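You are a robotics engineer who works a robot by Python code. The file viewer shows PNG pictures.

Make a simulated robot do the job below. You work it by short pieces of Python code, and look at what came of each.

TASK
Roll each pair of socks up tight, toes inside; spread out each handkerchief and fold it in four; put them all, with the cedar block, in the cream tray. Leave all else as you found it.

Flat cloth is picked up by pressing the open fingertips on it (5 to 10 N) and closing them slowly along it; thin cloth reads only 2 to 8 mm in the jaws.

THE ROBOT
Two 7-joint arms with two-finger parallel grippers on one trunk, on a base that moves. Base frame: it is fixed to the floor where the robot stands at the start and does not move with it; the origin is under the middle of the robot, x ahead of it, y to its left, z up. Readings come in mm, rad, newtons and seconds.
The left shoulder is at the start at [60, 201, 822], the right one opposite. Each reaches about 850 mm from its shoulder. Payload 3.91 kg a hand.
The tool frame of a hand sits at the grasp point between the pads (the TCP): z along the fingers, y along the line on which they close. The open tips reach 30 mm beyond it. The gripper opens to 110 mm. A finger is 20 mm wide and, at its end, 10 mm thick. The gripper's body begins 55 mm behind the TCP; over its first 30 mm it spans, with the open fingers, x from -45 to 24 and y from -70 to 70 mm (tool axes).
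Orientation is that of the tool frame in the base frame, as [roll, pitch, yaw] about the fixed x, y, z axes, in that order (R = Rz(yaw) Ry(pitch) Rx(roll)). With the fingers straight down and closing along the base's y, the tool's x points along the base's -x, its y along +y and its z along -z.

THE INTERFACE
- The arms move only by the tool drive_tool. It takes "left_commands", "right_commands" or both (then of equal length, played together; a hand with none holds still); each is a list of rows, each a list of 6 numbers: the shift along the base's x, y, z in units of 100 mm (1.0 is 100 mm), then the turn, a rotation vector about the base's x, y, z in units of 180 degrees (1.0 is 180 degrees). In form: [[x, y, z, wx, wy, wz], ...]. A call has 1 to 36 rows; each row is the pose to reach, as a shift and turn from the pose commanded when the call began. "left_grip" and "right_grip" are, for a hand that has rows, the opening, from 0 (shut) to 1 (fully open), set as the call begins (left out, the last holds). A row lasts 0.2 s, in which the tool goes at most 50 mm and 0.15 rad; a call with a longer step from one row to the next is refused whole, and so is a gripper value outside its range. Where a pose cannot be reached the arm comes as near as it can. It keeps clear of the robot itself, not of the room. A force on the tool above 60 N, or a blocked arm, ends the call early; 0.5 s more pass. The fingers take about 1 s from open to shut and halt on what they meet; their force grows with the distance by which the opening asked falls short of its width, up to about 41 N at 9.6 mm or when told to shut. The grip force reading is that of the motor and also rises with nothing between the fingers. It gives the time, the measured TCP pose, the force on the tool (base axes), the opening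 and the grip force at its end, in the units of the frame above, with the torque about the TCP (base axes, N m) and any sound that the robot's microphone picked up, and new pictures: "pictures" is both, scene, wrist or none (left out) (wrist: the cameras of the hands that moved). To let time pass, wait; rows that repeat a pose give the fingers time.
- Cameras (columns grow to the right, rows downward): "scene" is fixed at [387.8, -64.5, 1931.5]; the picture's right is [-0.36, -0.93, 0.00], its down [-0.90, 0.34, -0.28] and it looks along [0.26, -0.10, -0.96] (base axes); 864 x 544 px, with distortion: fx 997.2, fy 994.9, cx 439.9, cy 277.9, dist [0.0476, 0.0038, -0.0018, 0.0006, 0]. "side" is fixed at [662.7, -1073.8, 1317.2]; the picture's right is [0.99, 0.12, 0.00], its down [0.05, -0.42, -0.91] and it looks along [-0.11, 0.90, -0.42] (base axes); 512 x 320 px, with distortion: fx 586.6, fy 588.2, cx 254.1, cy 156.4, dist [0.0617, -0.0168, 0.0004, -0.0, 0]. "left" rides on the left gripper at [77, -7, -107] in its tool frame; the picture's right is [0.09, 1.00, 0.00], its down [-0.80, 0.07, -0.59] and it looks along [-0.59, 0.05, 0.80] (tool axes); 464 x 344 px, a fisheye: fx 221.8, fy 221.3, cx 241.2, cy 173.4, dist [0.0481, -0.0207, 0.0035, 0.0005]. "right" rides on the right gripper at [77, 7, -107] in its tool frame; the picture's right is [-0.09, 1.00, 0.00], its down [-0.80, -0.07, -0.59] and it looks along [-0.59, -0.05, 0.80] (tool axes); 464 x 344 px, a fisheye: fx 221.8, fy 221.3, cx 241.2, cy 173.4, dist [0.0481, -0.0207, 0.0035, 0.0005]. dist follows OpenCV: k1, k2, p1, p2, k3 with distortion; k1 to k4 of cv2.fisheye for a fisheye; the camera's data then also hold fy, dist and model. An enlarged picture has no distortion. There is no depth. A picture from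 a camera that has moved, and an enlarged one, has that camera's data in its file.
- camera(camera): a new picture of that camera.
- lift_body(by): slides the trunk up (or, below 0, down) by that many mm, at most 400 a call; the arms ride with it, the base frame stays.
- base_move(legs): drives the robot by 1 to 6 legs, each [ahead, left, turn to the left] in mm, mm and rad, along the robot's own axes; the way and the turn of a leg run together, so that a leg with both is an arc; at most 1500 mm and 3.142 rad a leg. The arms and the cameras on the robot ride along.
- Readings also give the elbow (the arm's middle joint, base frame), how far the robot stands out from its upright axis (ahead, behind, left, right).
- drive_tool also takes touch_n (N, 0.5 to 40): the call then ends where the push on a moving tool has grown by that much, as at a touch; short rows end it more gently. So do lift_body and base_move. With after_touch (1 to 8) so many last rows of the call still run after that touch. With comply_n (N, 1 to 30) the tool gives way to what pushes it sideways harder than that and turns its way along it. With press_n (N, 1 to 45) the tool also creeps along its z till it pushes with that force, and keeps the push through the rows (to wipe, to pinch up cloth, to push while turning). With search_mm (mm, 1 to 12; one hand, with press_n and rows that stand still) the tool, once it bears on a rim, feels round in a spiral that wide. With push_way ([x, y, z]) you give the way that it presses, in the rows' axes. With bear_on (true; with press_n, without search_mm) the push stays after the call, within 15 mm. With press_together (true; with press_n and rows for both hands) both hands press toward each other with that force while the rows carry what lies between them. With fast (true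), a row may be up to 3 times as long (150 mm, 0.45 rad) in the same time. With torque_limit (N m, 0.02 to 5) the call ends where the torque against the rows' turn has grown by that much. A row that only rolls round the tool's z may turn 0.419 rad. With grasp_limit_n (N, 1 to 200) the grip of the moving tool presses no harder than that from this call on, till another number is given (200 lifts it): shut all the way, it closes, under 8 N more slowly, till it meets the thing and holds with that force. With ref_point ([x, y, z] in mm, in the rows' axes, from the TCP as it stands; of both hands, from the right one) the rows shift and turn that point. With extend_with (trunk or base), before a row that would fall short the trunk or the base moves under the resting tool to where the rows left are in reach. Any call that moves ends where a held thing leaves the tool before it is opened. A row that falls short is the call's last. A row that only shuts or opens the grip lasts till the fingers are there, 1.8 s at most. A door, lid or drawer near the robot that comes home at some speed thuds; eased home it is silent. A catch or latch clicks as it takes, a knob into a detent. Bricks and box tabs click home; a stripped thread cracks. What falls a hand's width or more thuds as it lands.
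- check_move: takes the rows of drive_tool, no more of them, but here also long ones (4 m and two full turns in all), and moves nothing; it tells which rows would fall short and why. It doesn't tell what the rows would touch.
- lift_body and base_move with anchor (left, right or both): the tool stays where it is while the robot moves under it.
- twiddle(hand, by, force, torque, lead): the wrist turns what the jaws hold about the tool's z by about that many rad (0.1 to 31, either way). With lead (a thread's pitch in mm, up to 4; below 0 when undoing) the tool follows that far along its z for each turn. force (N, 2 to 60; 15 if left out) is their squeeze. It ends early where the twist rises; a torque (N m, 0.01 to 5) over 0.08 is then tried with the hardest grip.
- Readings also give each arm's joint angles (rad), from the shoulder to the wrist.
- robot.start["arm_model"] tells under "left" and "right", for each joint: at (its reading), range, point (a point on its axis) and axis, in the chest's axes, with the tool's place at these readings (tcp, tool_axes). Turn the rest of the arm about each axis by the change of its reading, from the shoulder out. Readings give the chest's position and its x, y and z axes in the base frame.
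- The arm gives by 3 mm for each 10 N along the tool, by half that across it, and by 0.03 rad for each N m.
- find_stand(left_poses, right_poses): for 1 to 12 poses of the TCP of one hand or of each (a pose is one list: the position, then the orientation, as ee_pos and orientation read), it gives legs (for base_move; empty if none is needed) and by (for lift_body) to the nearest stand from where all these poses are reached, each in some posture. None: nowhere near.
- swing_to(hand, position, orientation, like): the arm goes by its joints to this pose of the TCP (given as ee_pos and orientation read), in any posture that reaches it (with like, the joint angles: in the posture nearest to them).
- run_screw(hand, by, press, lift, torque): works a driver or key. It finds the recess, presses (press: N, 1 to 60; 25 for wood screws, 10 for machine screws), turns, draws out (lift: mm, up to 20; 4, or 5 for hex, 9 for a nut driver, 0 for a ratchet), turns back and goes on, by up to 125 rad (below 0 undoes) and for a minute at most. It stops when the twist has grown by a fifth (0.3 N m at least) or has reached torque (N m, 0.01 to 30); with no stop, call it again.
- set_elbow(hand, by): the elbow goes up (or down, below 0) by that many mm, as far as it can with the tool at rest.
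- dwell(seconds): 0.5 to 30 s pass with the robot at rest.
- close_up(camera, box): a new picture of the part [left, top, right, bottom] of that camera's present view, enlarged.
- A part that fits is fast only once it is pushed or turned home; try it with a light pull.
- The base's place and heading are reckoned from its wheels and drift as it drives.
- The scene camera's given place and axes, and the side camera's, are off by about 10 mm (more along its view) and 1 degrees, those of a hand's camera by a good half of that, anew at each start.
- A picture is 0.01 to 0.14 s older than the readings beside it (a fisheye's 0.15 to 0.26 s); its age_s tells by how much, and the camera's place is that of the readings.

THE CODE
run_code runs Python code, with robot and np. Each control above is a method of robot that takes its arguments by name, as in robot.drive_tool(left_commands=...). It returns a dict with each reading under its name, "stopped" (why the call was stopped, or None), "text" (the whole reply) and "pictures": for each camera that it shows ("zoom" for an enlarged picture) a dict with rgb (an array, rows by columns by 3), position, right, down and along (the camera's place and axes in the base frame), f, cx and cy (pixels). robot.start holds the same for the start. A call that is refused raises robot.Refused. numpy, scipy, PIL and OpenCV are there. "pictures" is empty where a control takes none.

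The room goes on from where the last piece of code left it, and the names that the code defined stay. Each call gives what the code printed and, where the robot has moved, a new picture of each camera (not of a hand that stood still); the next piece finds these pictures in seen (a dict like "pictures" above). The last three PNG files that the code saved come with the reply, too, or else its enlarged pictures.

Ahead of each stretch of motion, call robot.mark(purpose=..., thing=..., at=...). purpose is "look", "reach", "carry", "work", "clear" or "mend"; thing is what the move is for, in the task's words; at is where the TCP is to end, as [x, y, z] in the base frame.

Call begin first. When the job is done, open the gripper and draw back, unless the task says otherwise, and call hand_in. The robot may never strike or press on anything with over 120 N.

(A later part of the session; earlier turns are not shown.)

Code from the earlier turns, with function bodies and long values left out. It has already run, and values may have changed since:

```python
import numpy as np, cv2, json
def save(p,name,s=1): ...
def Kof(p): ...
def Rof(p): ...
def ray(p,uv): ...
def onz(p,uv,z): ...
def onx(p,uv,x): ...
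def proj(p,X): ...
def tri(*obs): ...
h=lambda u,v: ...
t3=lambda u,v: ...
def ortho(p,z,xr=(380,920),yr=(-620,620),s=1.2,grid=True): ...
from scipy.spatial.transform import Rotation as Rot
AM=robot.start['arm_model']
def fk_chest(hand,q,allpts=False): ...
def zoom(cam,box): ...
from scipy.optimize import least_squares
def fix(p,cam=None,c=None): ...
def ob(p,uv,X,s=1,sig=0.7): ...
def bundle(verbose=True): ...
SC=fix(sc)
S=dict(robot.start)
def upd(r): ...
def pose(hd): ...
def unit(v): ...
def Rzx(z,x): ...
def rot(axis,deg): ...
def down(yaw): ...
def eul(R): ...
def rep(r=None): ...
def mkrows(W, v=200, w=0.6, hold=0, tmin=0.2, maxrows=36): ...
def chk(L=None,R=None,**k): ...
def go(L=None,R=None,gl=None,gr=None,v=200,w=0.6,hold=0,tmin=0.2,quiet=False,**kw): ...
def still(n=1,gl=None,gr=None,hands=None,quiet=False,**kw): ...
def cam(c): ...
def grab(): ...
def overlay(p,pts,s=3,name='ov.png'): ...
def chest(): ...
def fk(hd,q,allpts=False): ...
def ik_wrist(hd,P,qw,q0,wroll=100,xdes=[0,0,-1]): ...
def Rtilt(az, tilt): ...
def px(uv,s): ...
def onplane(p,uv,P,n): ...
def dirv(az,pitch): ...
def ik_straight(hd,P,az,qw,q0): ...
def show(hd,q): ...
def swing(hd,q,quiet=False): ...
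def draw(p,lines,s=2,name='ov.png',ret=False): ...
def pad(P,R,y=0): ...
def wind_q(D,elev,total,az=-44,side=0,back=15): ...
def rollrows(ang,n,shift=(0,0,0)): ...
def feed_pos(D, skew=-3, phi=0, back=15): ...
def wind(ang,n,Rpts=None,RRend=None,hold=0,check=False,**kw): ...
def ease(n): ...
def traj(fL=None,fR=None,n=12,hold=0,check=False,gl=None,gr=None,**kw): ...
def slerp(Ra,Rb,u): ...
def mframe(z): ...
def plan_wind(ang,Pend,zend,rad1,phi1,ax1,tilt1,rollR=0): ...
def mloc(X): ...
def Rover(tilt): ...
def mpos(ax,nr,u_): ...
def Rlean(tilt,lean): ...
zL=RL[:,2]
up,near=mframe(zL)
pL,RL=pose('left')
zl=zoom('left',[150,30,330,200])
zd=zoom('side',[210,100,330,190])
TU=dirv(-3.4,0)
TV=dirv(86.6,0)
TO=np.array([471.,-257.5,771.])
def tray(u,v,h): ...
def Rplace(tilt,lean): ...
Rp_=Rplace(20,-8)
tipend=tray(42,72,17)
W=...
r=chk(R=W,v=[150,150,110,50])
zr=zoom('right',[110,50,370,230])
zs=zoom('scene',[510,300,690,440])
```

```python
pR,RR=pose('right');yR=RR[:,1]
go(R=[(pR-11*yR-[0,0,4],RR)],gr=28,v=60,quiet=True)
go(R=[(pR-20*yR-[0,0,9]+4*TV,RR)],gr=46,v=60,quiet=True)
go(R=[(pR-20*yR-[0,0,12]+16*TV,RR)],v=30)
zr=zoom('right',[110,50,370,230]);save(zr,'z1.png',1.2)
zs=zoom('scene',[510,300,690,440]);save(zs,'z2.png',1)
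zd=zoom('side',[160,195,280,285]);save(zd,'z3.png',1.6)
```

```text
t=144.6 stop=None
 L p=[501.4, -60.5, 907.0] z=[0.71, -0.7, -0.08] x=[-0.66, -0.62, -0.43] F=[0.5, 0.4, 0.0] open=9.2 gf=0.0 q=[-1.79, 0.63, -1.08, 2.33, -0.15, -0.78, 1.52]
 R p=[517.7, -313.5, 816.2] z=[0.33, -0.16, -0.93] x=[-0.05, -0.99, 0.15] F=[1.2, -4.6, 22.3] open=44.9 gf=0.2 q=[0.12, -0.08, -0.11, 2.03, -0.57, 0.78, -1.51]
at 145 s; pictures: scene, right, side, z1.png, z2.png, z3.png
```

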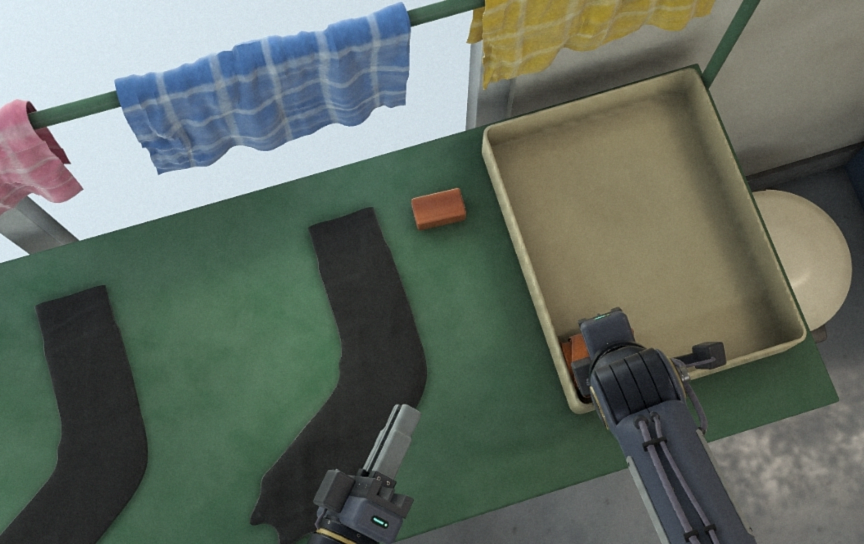

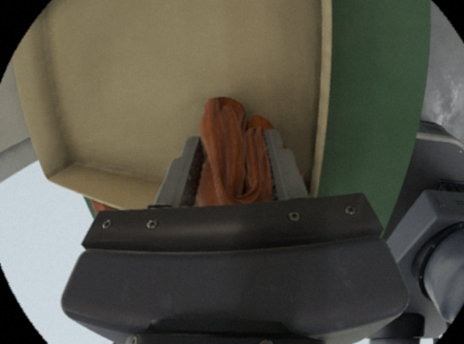

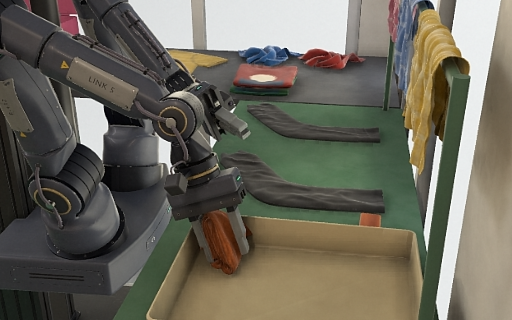

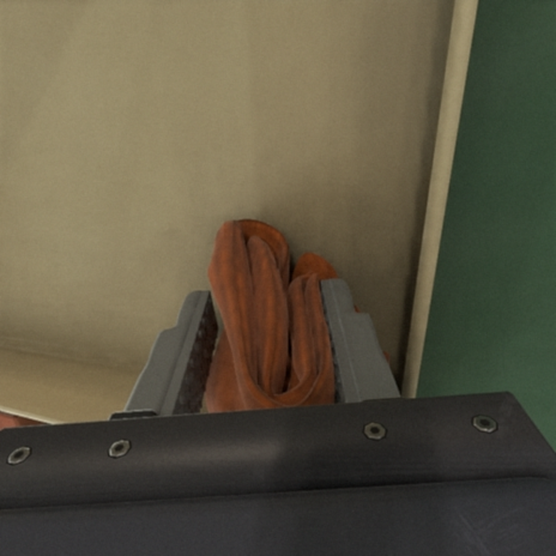

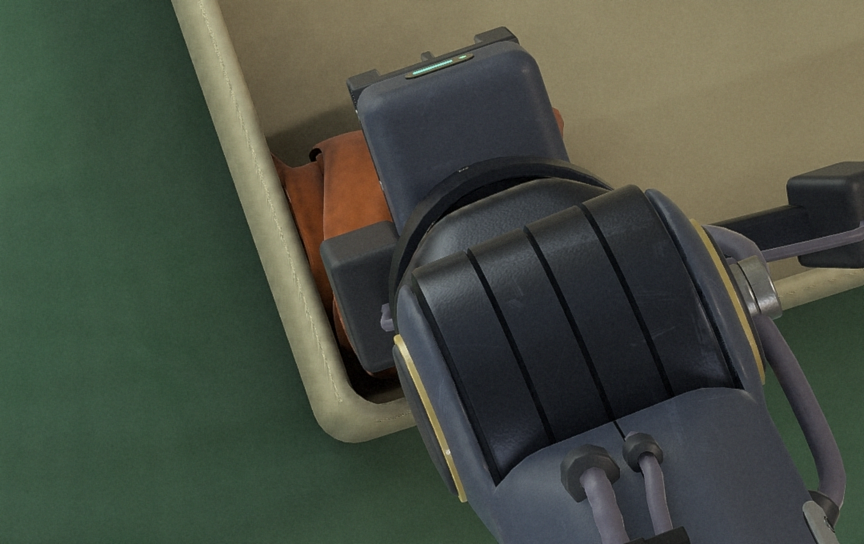

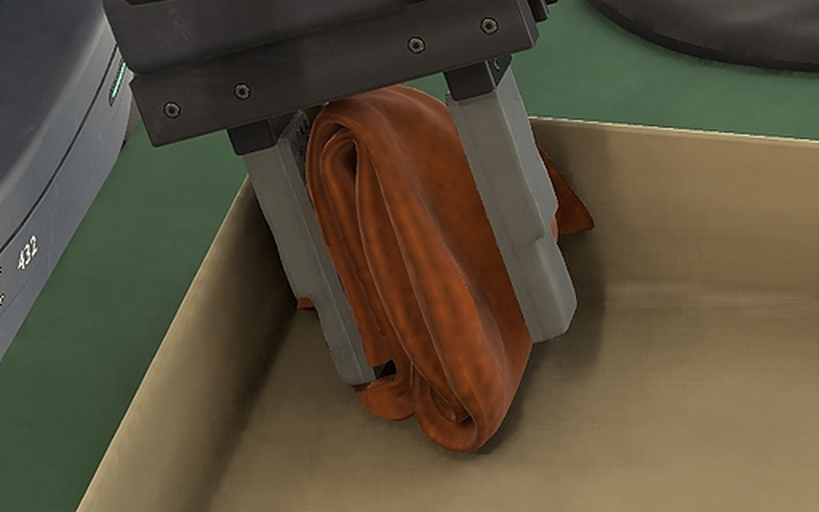

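```python
pR,RR=pose('right');yR=RR[:,1]
robot.mark(purpose='clear',thing='orange sock roll',at=(pR+[0,-20,130]).tolist())
go(R=[(pR-5*yR+[0,0,7],RR)],gr=62,v=40,quiet=True)
go(R=[(pR-5*yR+[0,0,7]-60*RR[:,2],RR),(np.array([500,-370,945.]),Rplace(8,0))],v=[90,150])
zr=zoom('right',[130,50,350,230]);save(zr,'z1.png',1.6)
zs=zoom('scene',[510,300,690,440]);save(zs,'z2.png',1)
zd=zoom('side',[160,195,280,285]);save(zd,'z3.png',1.8)
```

```text
t=148.3 stop=None
 L p=[502.2, -61.0, 906.9] z=[0.71, -0.7, -0.09] x=[-0.66, -0.62, -0.43] F=[0.5, 0.4, -0.2] open=9.2 gf=0.1 q=[-1.79, 0.63, -1.09, 2.33, -0.15, -0.77, 1.52]
 R p=[499.3, -370.9, 941.3] z=[0.14, -0.0, -0.99] x=[-0.06, -1.0, -0.01] F=[0.6, 0.2, -0.1] open=62.0 gf=0.1 q=[0.13, -0.05, -0.2, 1.48, -0.3, 1.46, -1.87]
at 148 s; pictures: scene, right, side, z1.png, z2.png, z3.png
```

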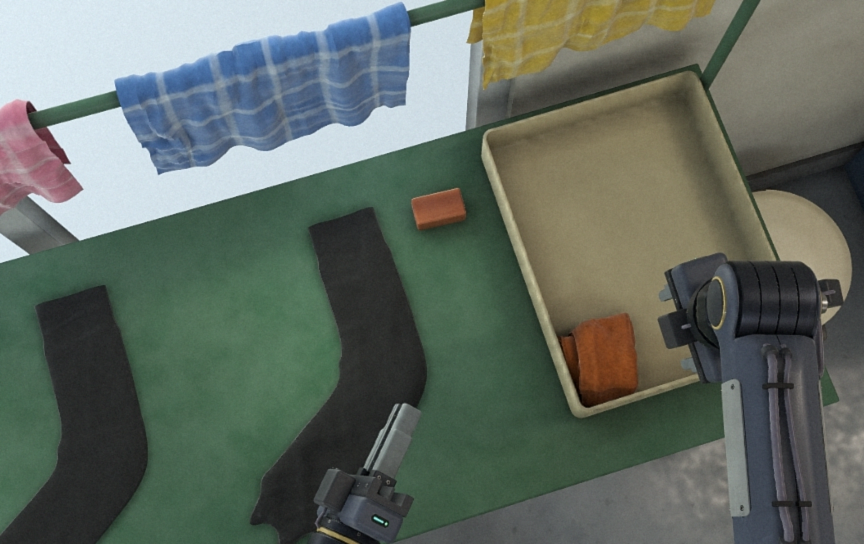

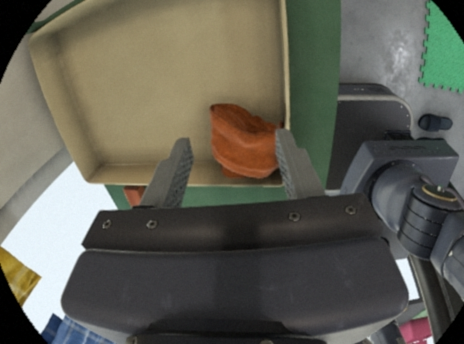

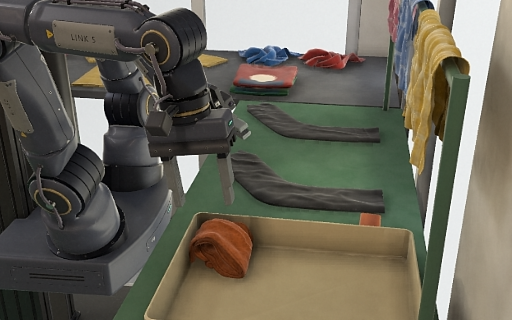

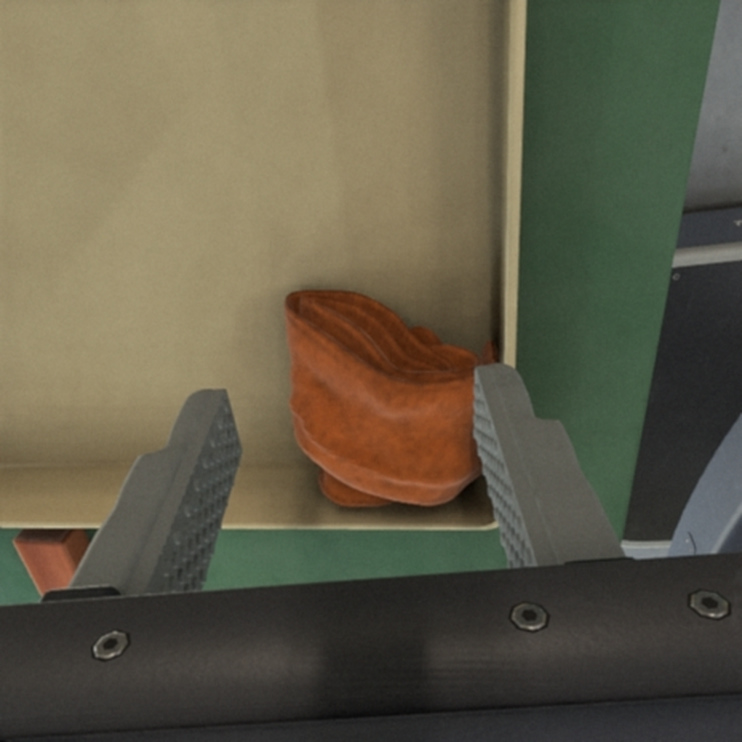

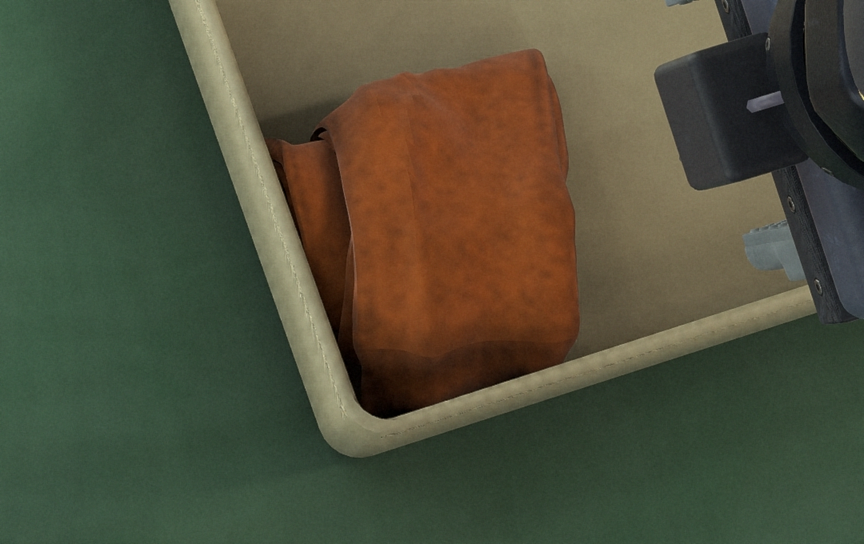

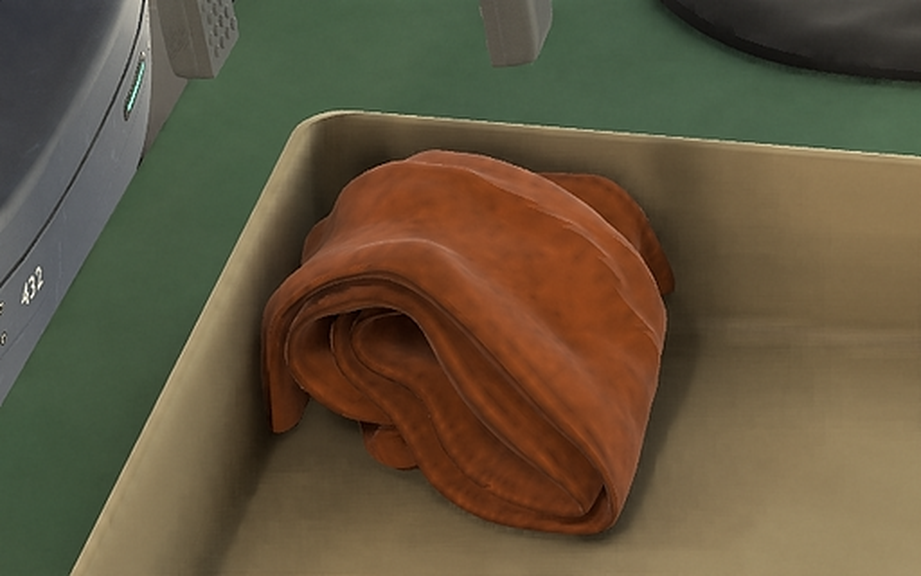

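```python
def railx(y): return 820+0.045*y
def onrail(p,uv,dx):
    n=unit([1,-0.045,0]);return onplane(p,uv,[820+dx,0,0],n)
for nm,uv in(('blue LL',(159,173)),('blue LR',(406,105)),('pink LR',(83,190)),('pink back',(70,163)),('yellow LL',(485,88)),('yellow back L',(468,43)),('yellow LR',(711,15))):
    print(nm,[onrail(SC,uv,dx).round(0).tolist() for dx in(-25,-12,0,15)])
zd=zoom('side',[375,0,455,100]);save(zd,'z1.png',2.5)
def ik(hd,P,R,q0,w=0.5):
    lim=np.array(AM[hd]['range'])
    def res(x):
        p,Rr=fk(hd,x); return np.r_[p-P,300*Rot.from_matrix(Rr@R.T).as_rotvec(),w*(x-np.array(q0))]
    s=least_squares(res,np.clip(q0,lim[:,0]+.06,lim[:,1]-.06),bounds=(lim[:,0]+.05,lim[:,1]-.05));return s.x,np.abs(s.fun[:6]).max()
q,e=ik('left',np.array([745,246,860.]),down(-88),[-0.1,0.7,0,1.1,-0.3,1.4,-1.2]);show('left',q);print(e)
q0=np.array(S['left_joint angles'])
for u in np.linspace(0,1,7): show('left',q0+(q-q0)*u)
```

```text
blue LL [[798.0, 66.0, 1033.0], [811.0, 71.0, 1005.0], [823.0, 74.0, 979.0], [839.0, 79.0, 946.0]]
blue LR [[787.0, -178.0, 1025.0], [800.0, -181.0, 996.0], [812.0, -185.0, 970.0], [827.0, -189.0, 937.0]]
pink LR [[801.0, 136.0, 1043.0], [814.0, 142.0, 1015.0], [827.0, 148.0, 989.0], [842.0, 155.0, 957.0]]
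pink back [[801.0, 126.0, 1103.0], [814.0, 132.0, 1077.0], [826.0, 138.0, 1053.0], [842.0, 145.0, 1023.0]]
yellow LL [[783.0, -260.0, 1011.0], [796.0, -266.0, 982.0], [808.0, -271.0, 955.0], [822.0, -279.0, 922.0]]
yellow back L [[784.0, -239.0, 1113.0], [797.0, -245.0, 1088.0], [809.0, -250.0, 1064.0], [823.0, -256.0, 1035.0]]
yellow LR [[773.0, -496.0, 1023.0], [785.0, -509.0, 995.0], [797.0, -522.0, 969.0], [811.0, -538.0, 936.0]]
code23:9: RuntimeWarning: invalid value encountered in arcsin
  p,R,pts=fk(hd,q,True); print(np.round(q,2).tolist(),p.round(0),'az %.0f pitch %.0f'%(np.degrees(np.arctan2(R[1,2],R[0,2])),np.degrees(np.arcsin(R[2,2]))),'x',R[:,0].round(2),'elbow',pts[3].round(0))
[-0.16, 0.83, 0.01, 0.76, -0.35, 1.61, -1.37] [745. 246. 860.] az 8 pitch nan x [-0.03  1.   -0.  ] elbow [ 437.  297. 1051.]
0.0009980379412581897
[-1.79, 0.63, -1.09, 2.33, -0.15, -0.77, 1.52] [501. -60. 907.] az -44 pitch -5 x [-0.66 -0.62 -0.43] elbow [ 149.  166. 1145.]
[-1.52, 0.66, -0.9, 2.07, -0.19, -0.38, 1.04] [577. -67. 876.] az -36 pitch -20 x [-0.57 -0.32 -0.76] elbow [ 204.  152. 1143.]
[-1.25, 0.7, -0.72, 1.81, -0.22, 0.02, 0.55] [643. -50. 851.] az -27 pitch -34 x [-0.56  0.13 -0.82] elbow [ 262.  152. 1136.]
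[-0.98, 0.73, -0.54, 1.54, -0.25, 0.42, 0.07] [697.  -9. 836.] az -18 pitch -48 x [-0.56  0.54 -0.63] elbow [ 319.  167. 1123.]
[-0.7, 0.76, -0.35, 1.28, -0.29, 0.82, -0.41] [735.  55. 833.] az -7 pitch -62 x [-0.49  0.81 -0.32] elbow [ 370.  198. 1104.]
[-0.43, 0.79, -0.17, 1.02, -0.32, 1.22, -0.89] [753. 142. 842.] az 4 pitch -76 x [-0.3   0.95 -0.06] elbow [ 411.  242. 1079.]
[-0.16, 0.83, 0.01, 0.76, -0.35, 1.61, -1.37] [745. 246. 860.] az 8 pitch nan x [-0.03  1.   -0.  ] elbow [ 437.  297. 1051.]
at 148 s; pictures: z1.png
```

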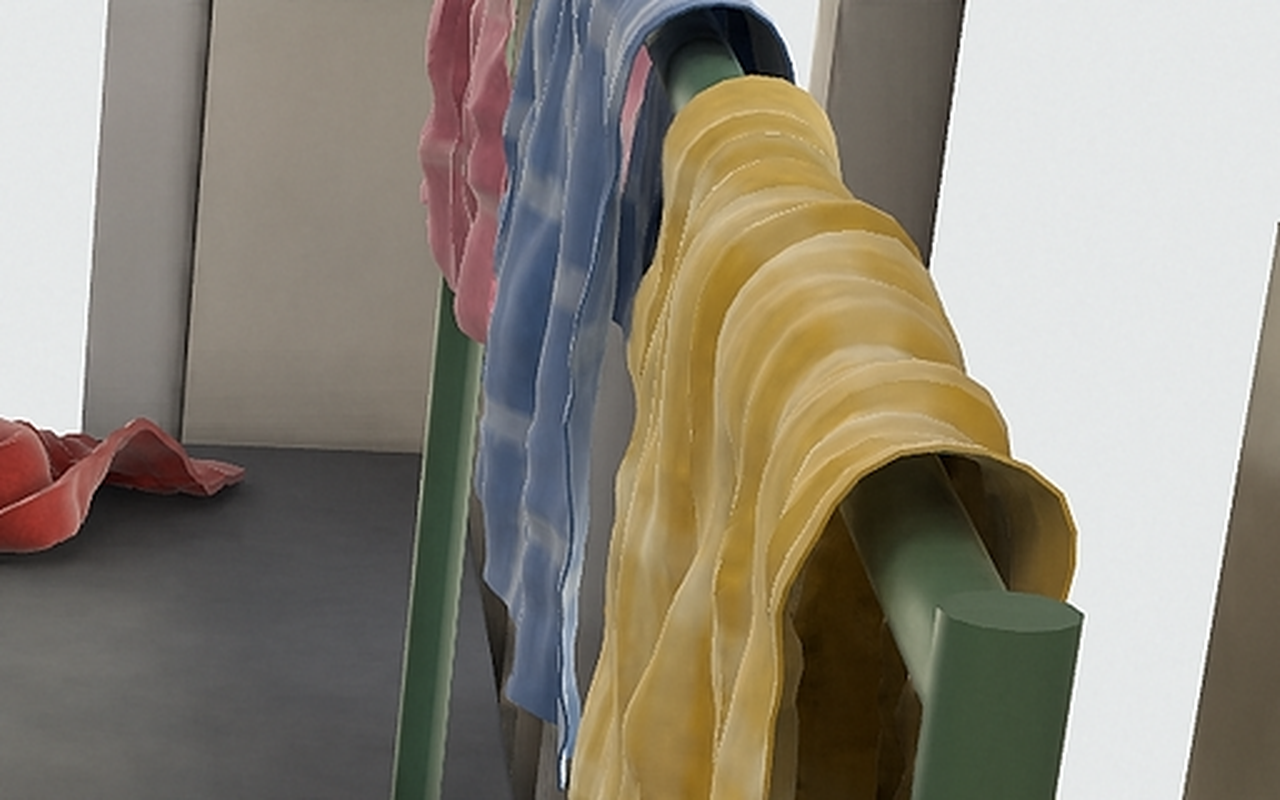

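```python
robot.mark(purpose='reach',thing='black sock',at=[762,247,801])
q,e=ik('left',np.array([745,246,852.]),down(-88),[-0.1,0.7,0,1.1,-0.3,1.4,-1.2])
swing('left',q,quiet=True)
go(L=[([762,247,812],down(-88))],gl=38,v=70,quiet=True)
go(L=[([762,247,805],down(-88))],v=30,hold=5,press_n=6)
zl=zoom('left',[110,50,370,230]);save(zl,'z1.png',1.4)
zd=zoom('side',[320,0,470,160]);save(zd,'z2.png',1.8)
```

```text
t=155.1 stop=None
 L p=[762.1, 247.1, 802.5] z=[0.01, -0.0, -1.0] x=[-0.04, 1.0, -0.0] F=[0.0, 0.3, 6.2] open=38.0 gf=0.1 q=[-0.13, 0.88, -0.01, 0.82, -0.34, 1.48, -1.37]
 R p=[499.6, -370.2, 940.9] z=[0.14, -0.0, -0.99] x=[-0.06, -1.0, -0.0] F=[0.4, 0.7, -0.2] open=62.0 gf=0.1 q=[0.13, -0.05, -0.2, 1.48, -0.3, 1.45, -1.87]
at 155 s; pictures: scene, left, side, z1.png, z2.png
```

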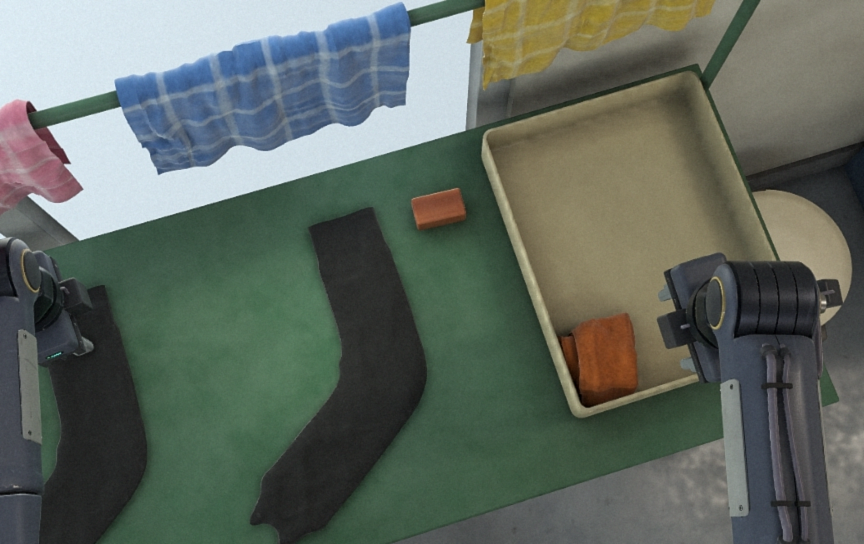

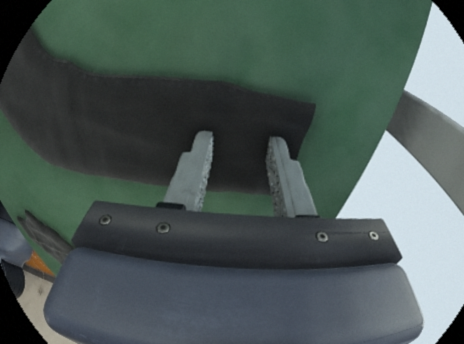

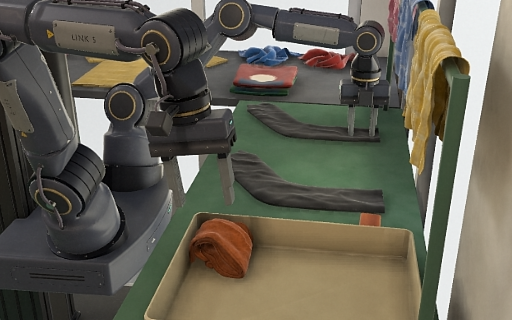

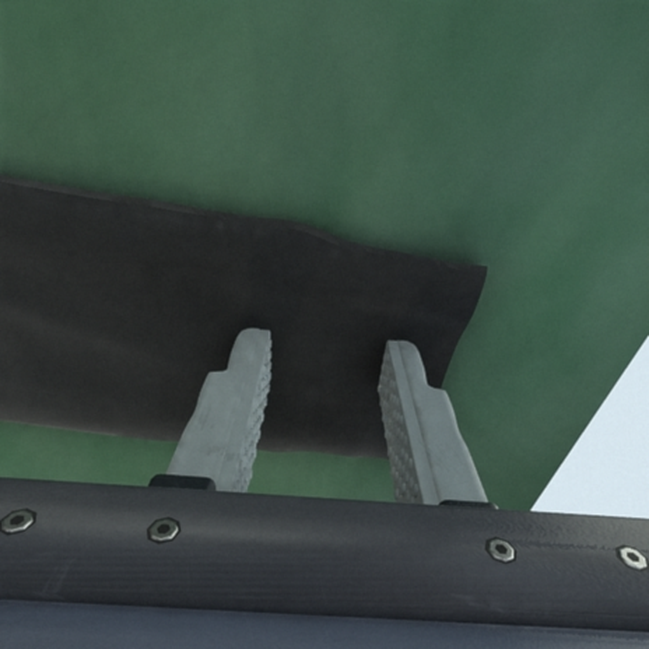

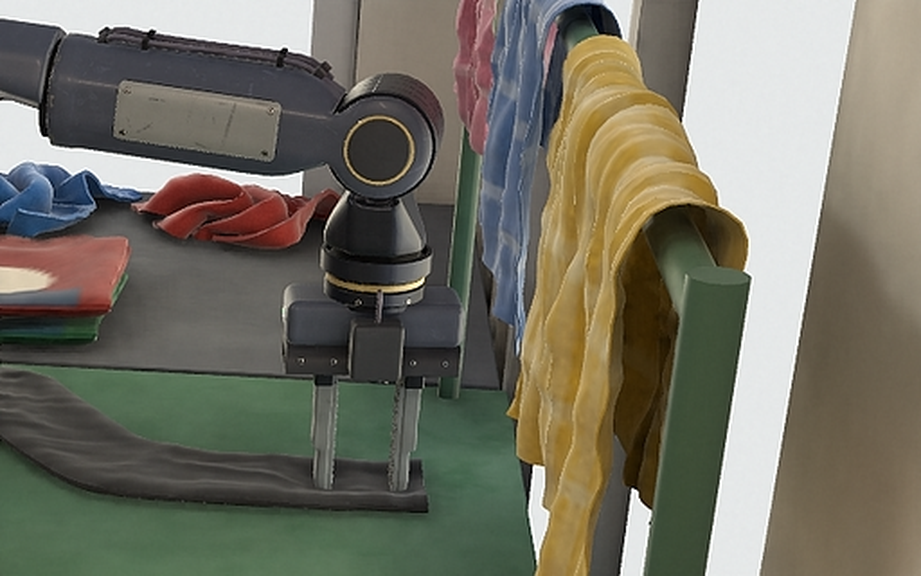

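```python
still(4,gl=0,press_n=6,grasp_limit_n=10)
def Ltilt(az,tilt):  # points toward az, tilted from down; camera (tool x) on the left of that azimuth
    a=np.radians(az);t=np.radians(tilt)
    return Rzx([np.cos(a)*np.sin(t),np.sin(a)*np.sin(t),-np.cos(t)],[-np.sin(a),np.cos(a),0])
def attip(tip,R): return (np.array(tip,float)-30*R[:,2],R)
W=[attip([720,250,830],Ltilt(2,8)),attip([600,270,1000],Ltilt(0,30)),attip([510,210,1135],Ltilt(-10,48)),attip([440,36,1140],Ltilt(-21,50))]
r=chk(L=W,v=[150,240,240,170])
if 'every' in r['text'] and S['left_opening']>1.5:
    robot.mark(purpose='carry',thing='black sock onto its mate',at=[747,-85,808])
    go(L=W,v=[150,240,240,170])
zd=zoom('side',[170,50,330,190]);save(zd,'z2.png',1.8)
```

```text
t=158.7 stop=None
 L p=[762.1, 246.6, 802.5] z=[0.01, 0.0, -1.0] x=[-0.04, 1.0, 0.0] F=[0.0, 0.5, 5.9] open=4.6 gf=12.0 q=[-0.13, 0.88, -0.01, 0.83, -0.34, 1.47, -1.37]
 R p=[499.6, -370.2, 941.0] z=[0.14, -0.0, -0.99] x=[-0.06, -1.0, -0.0] F=[0.5, 0.5, -0.2] open=62.0 gf=0.1 q=[0.13, -0.05, -0.2, 1.48, -0.3, 1.45, -1.87]
21 rows: every row is in reach
t=163.3 stop=None
 L p=[417.7, 43.7, 1157.1] z=[0.71, -0.28, -0.65] x=[0.37, 0.93, 0.0] F=[0.5, 0.4, -0.2] open=4.3 gf=11.5 q=[-0.66, 0.03, 0.69, 1.39, -0.77, 1.49, -0.78]
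 R p=[499.4, -370.2, 941.0] z=[0.14, -0.0, -0.99] x=[-0.06, -1.0, -0.0] F=[0.4, 0.6, 0.2] open=62.0 gf=0.1 q=[0.13, -0.05, -0.2, 1.48, -0.3, 1.45, -1.87]
at 164 s; pictures: scene, left, side, z2.png
```

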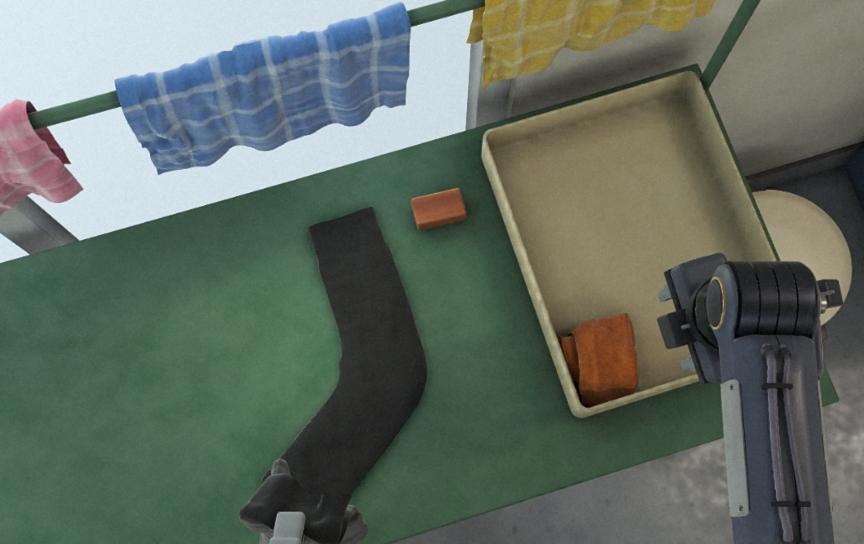

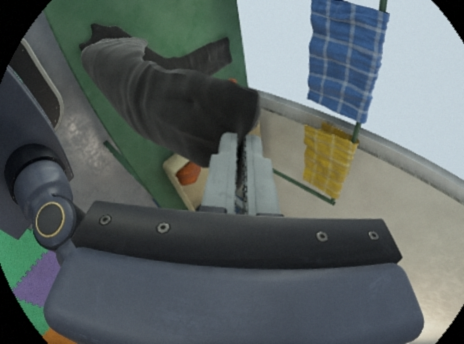

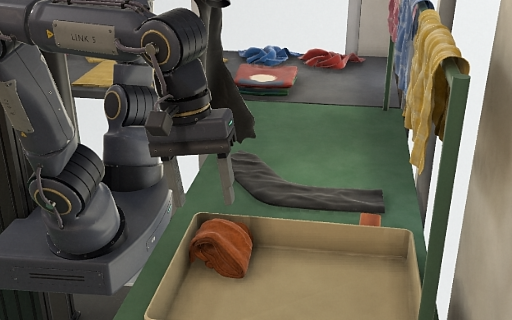

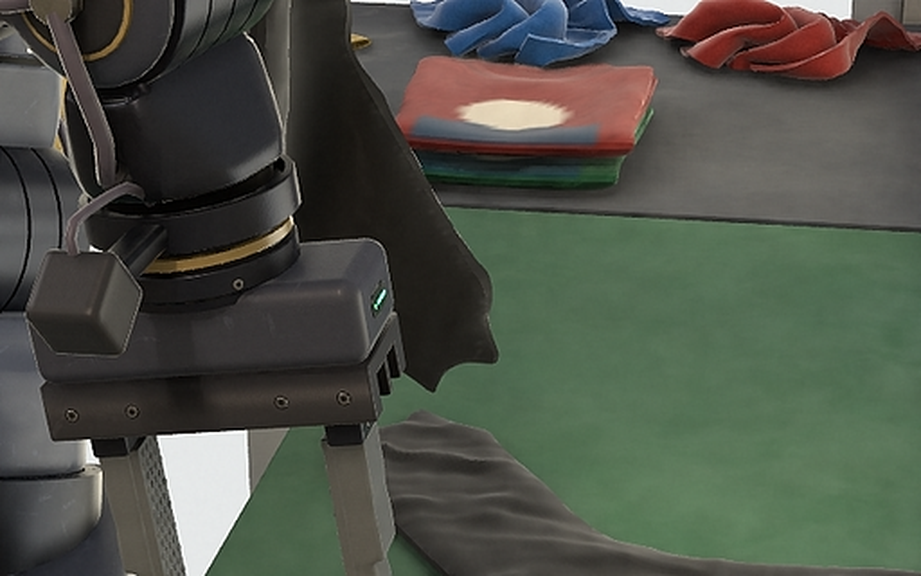

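```python
zl=zoom('left',[60,5,180,105]);save(zl,'z1.png',1.8)
ZD=fix(zd);SCn=fix(cam('scene'))
pL,RL=pose('left');tip=pL+30*RL[:,2]
print('by scene',tri((ZD,px((496,360),1.8)),(SCn,(280,460))))
for zz in(790,810,830): print(zz,onz(ZD,[px((496,360),1.8),px((432,391),1.8)],zz).round(0).tolist())
```

```text
by scene (array([531.1,  67. , 827.3]), [1.6, 1.6])
790 [[522.0, 155.0, 790.0], [492.0, 108.0, 790.0]]
810 [[528.0, 108.0, 810.0], [499.0, 63.0, 810.0]]
830 [[533.0, 61.0, 830.0], [506.0, 18.0, 830.0]]
at 166 s; pictures: z1.png
```

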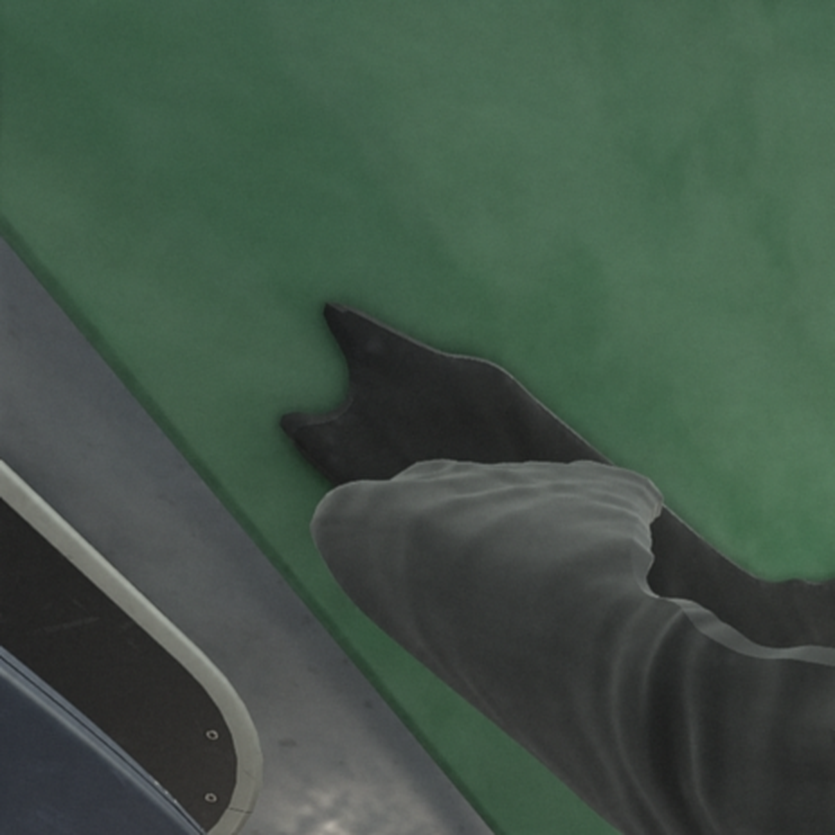

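```python
Rend=rot([1,0,0],-20)@down(-92);print(Rend.round(2))
W=[attip([392,66,1108],Ltilt(-21,48)),attip([470,42,1052],Ltilt(-21,42)),attip([610,-25,915],slerp(Ltilt(-21,35),Rend,.45)),attip([715,-76,818],slerp(Ltilt(-21,35),Rend,.9)),attip([733,-83,783],Rend)]
r=chk(L=W,v=[130,190,200,170,80])
if 'every' in r['text']: go(L=W,v=[130,190,200,170,80])
zd=zoom('side',[200,120,400,230]);save(zd,'z2.png',1.8)
zl=zoom('left',[20,40,370,230]);save(zl,'z1.png',1.8)
```

```text
[[ 0.03  1.    0.  ]
 [ 0.94 -0.03 -0.34]
 [-0.34  0.01 -0.94]]
19 rows: left hand would fall short: row 3 (row 3: the arm would meet the robot's body; short by 16.0 mm and 0.017 rad; another posture of the arm reaches the last pose; with extend_with the robot looks for a place from which the rows are in reach)
at 166 s; pictures: scene, side, z2.png, z1.png
```

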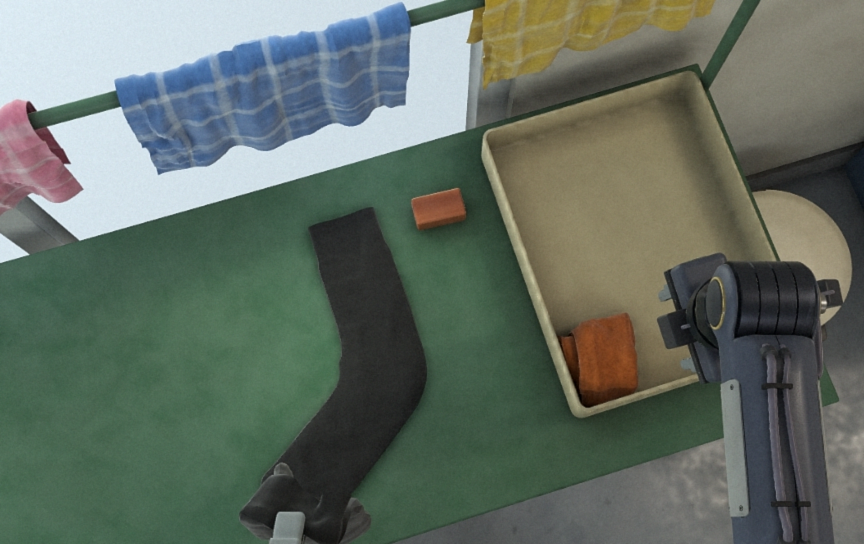

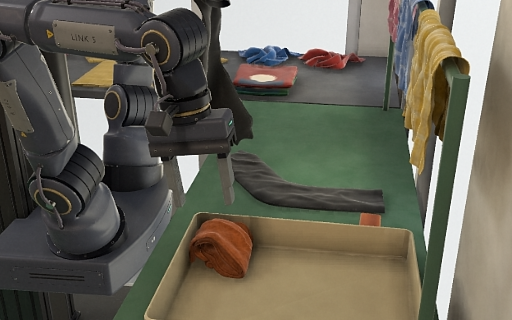

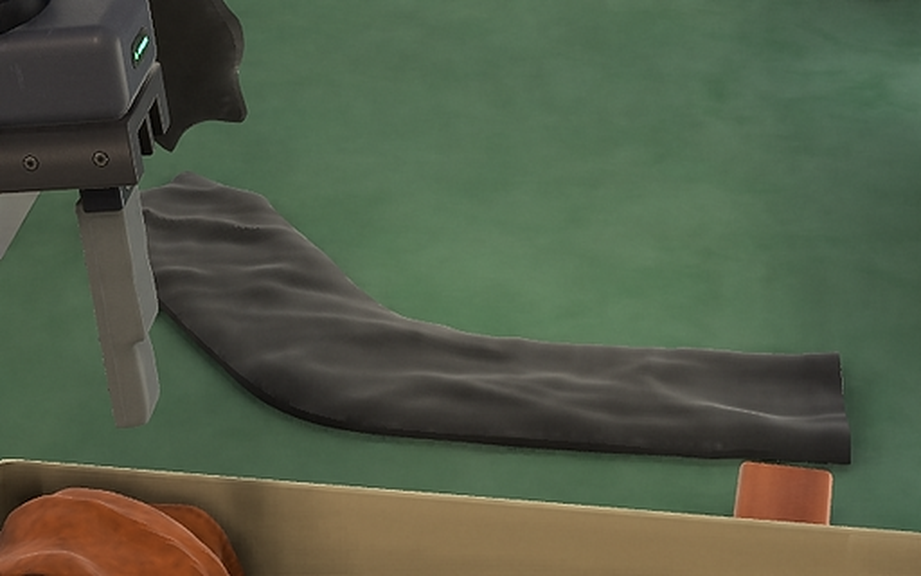

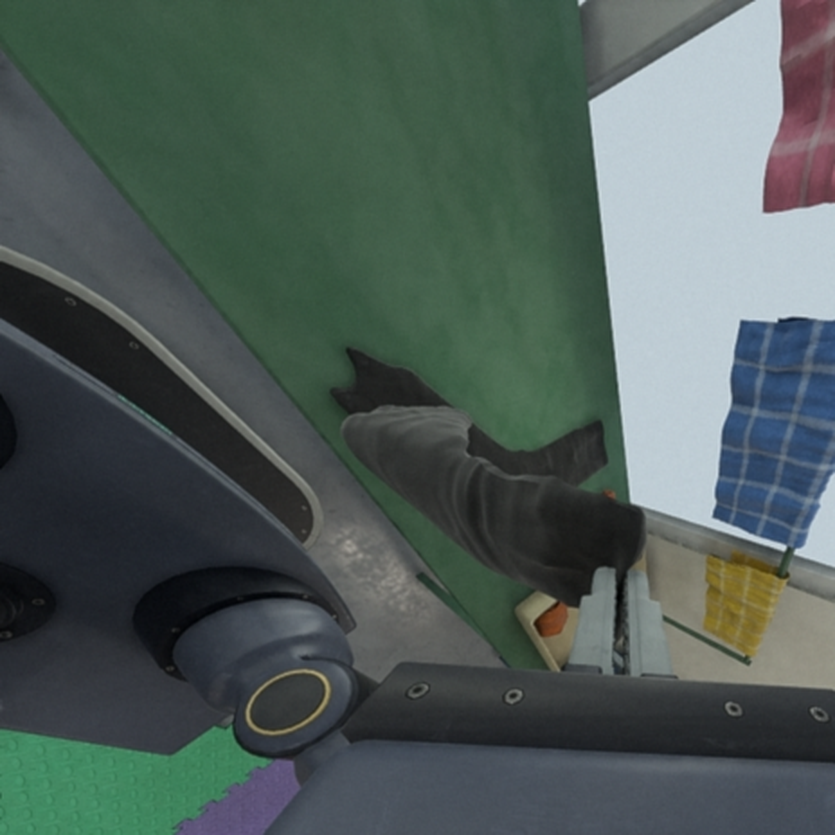

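```python
W=[attip([452,5,1085],Ltilt(-25,46)),attip([505,-60,1000],Ltilt(-25,40)),attip([615,-82,900],slerp(Ltilt(-21,35),Rend,.5)),attip([715,-84,812],slerp(Ltilt(-21,35),Rend,.92)),attip([733,-84,783],Rend)]
r=chk(L=W,v=[130,190,200,170,80])
if 'every' in r['text']: go(L=W,v=[130,190,200,170,80])
zd=zoom('side',[200,120,400,230]);save(zd,'z2.png',1.8)
zl=zoom('left',[20,40,370,230]);save(zl,'z1.png',1.8)
```

```text
18 rows: every row is in reach
t=170.3 stop=None
 L p=[733.4, -73.2, 810.7] z=[0.01, -0.34, -0.94] x=[0.03, 0.94, -0.34] F=[0.0, 0.6, 0.7] open=4.3 gf=9.8 q=[-0.38, 1.2, 0.53, 0.58, -0.51, 1.44, -0.94]
 R p=[499.6, -370.5, 940.8] z=[0.14, -0.0, -0.99] x=[-0.06, -1.0, -0.0] F=[0.5, 0.3, 0.3] open=62.0 gf=0.1 q=[0.13, -0.05, -0.2, 1.49, -0.3, 1.45, -1.87]
at 170 s; pictures: scene, left, side, z2.png, z1.png
```

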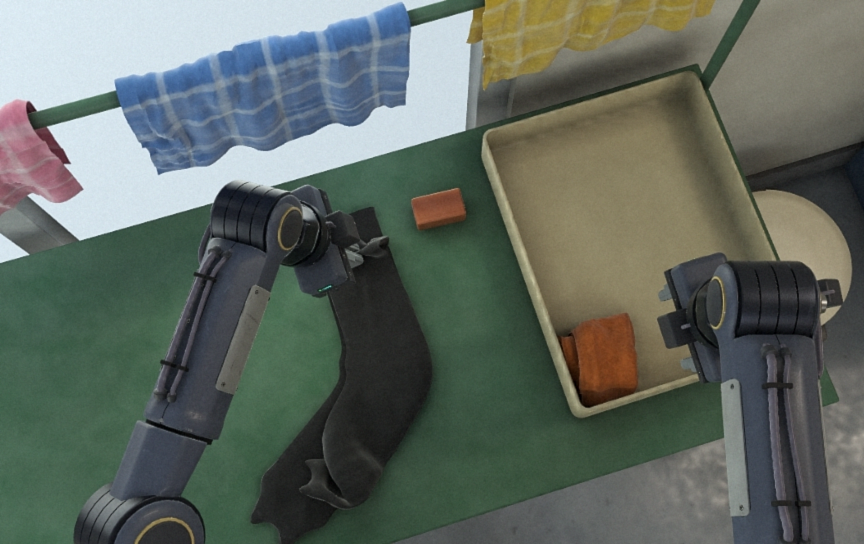

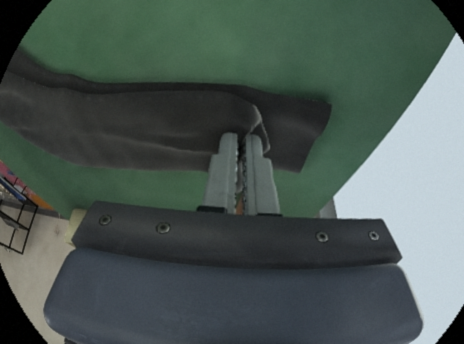

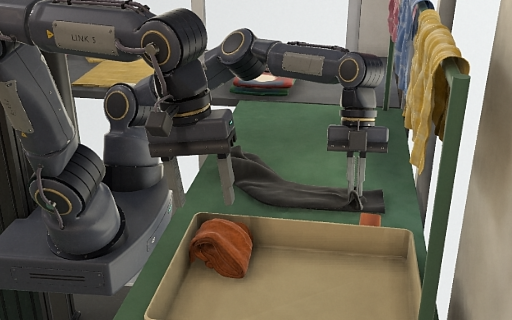

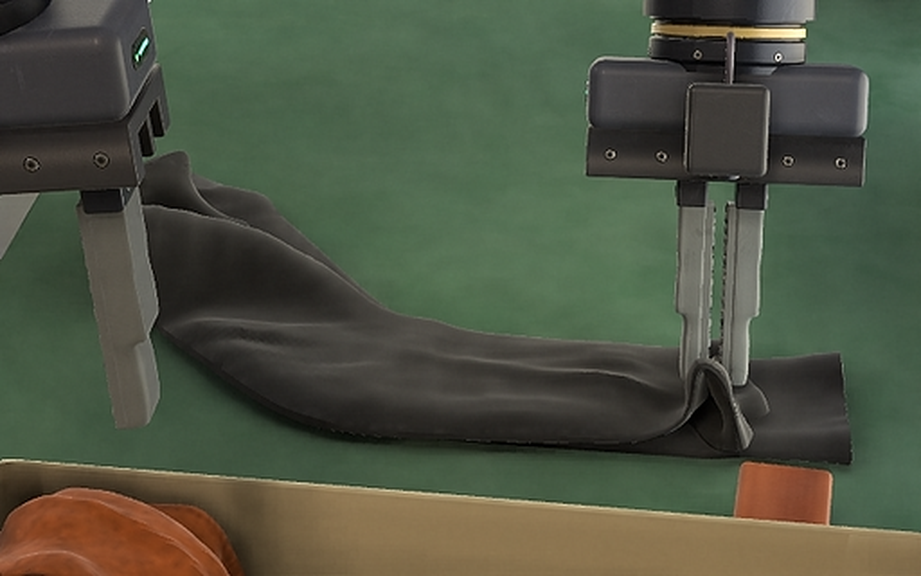

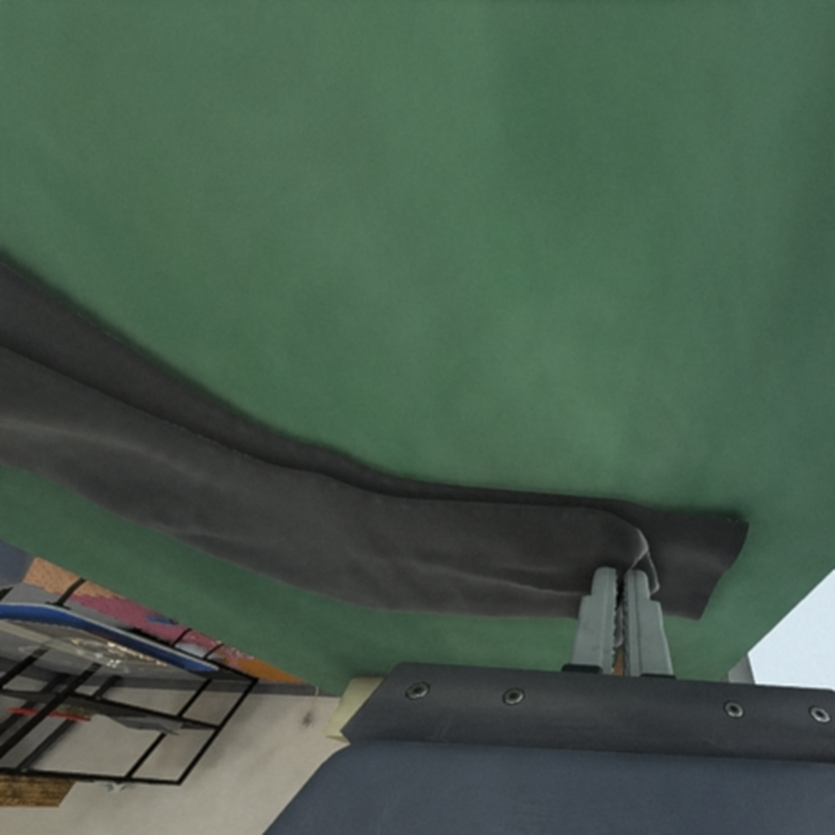

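```python
robot.mark(purpose='clear',thing='black sock',at=[752,-73,808])
go(L=[attip([731,-83,779.5],Rend)],v=30,quiet=True)
go(L=[attip([749,-83,779.5],Rend)],gl=40,v=45,hold=1)
robot.mark(purpose='reach',thing='both black cuffs',at=[756,-85,804])
WL=[attip([745,-65,820],Rend),attip([660,40,880],slerp(Rend,Ltilt(-35,35),.5)),attip([560,70,900],Ltilt(-35,35))]
WR=[([520,-350,935],Rplace(6,0)),([640,-240,890],down(88)),([750,-88,835],down(88))]
r=chk(L=WL,R=WR,v=[120,200,200])
if 'every' in r['text']: go(L=WL,R=WR,gr=42,v=[120,200,200])
zd=zoom('side',[280,140,420,230]);save(zd,'z2.png',1.8)
zr=zoom('right',[110,40,370,230]);save(zr,'z1.png',1.6)
```

```text
t=172.4 stop=None
 L p=[748.6, -72.2, 807.7] z=[0.0, -0.34, -0.94] x=[0.03, 0.94, -0.34] F=[0.5, 0.4, 2.2] open=40.3 gf=0.3 q=[-0.4, 1.27, 0.53, 0.42, -0.5, 1.5, -1.0]
 R p=[499.6, -370.4, 940.9] z=[0.14, -0.0, -0.99] x=[-0.06, -1.0, -0.0] F=[0.4, 0.4, 0.1] open=62.0 gf=0.0 q=[0.13, -0.05, -0.2, 1.49, -0.3, 1.45, -1.87]
13 rows: every row is in reach
t=176.0 stop=None
 L p=[546.2, 80.0, 924.5] z=[0.47, -0.33, -0.82] x=[0.58, 0.82, -0.0] F=[0.5, 0.3, 0.1] open=40.3 gf=0.1 q=[0.03, 0.13, 0.74, 1.86, -0.5, 0.84, -1.31]
 R p=[749.2, -87.3, 835.4] z=[0.0, -0.01, -1.0] x=[-0.04, -1.0, 0.0] F=[0.5, 0.2, 0.3] open=41.9 gf=0.1 q=[-0.24, 0.87, -0.02, 0.81, -0.33, 1.55, -1.28]
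at 176 s; pictures: scene, right, left, side, z2.png, z1.png
```

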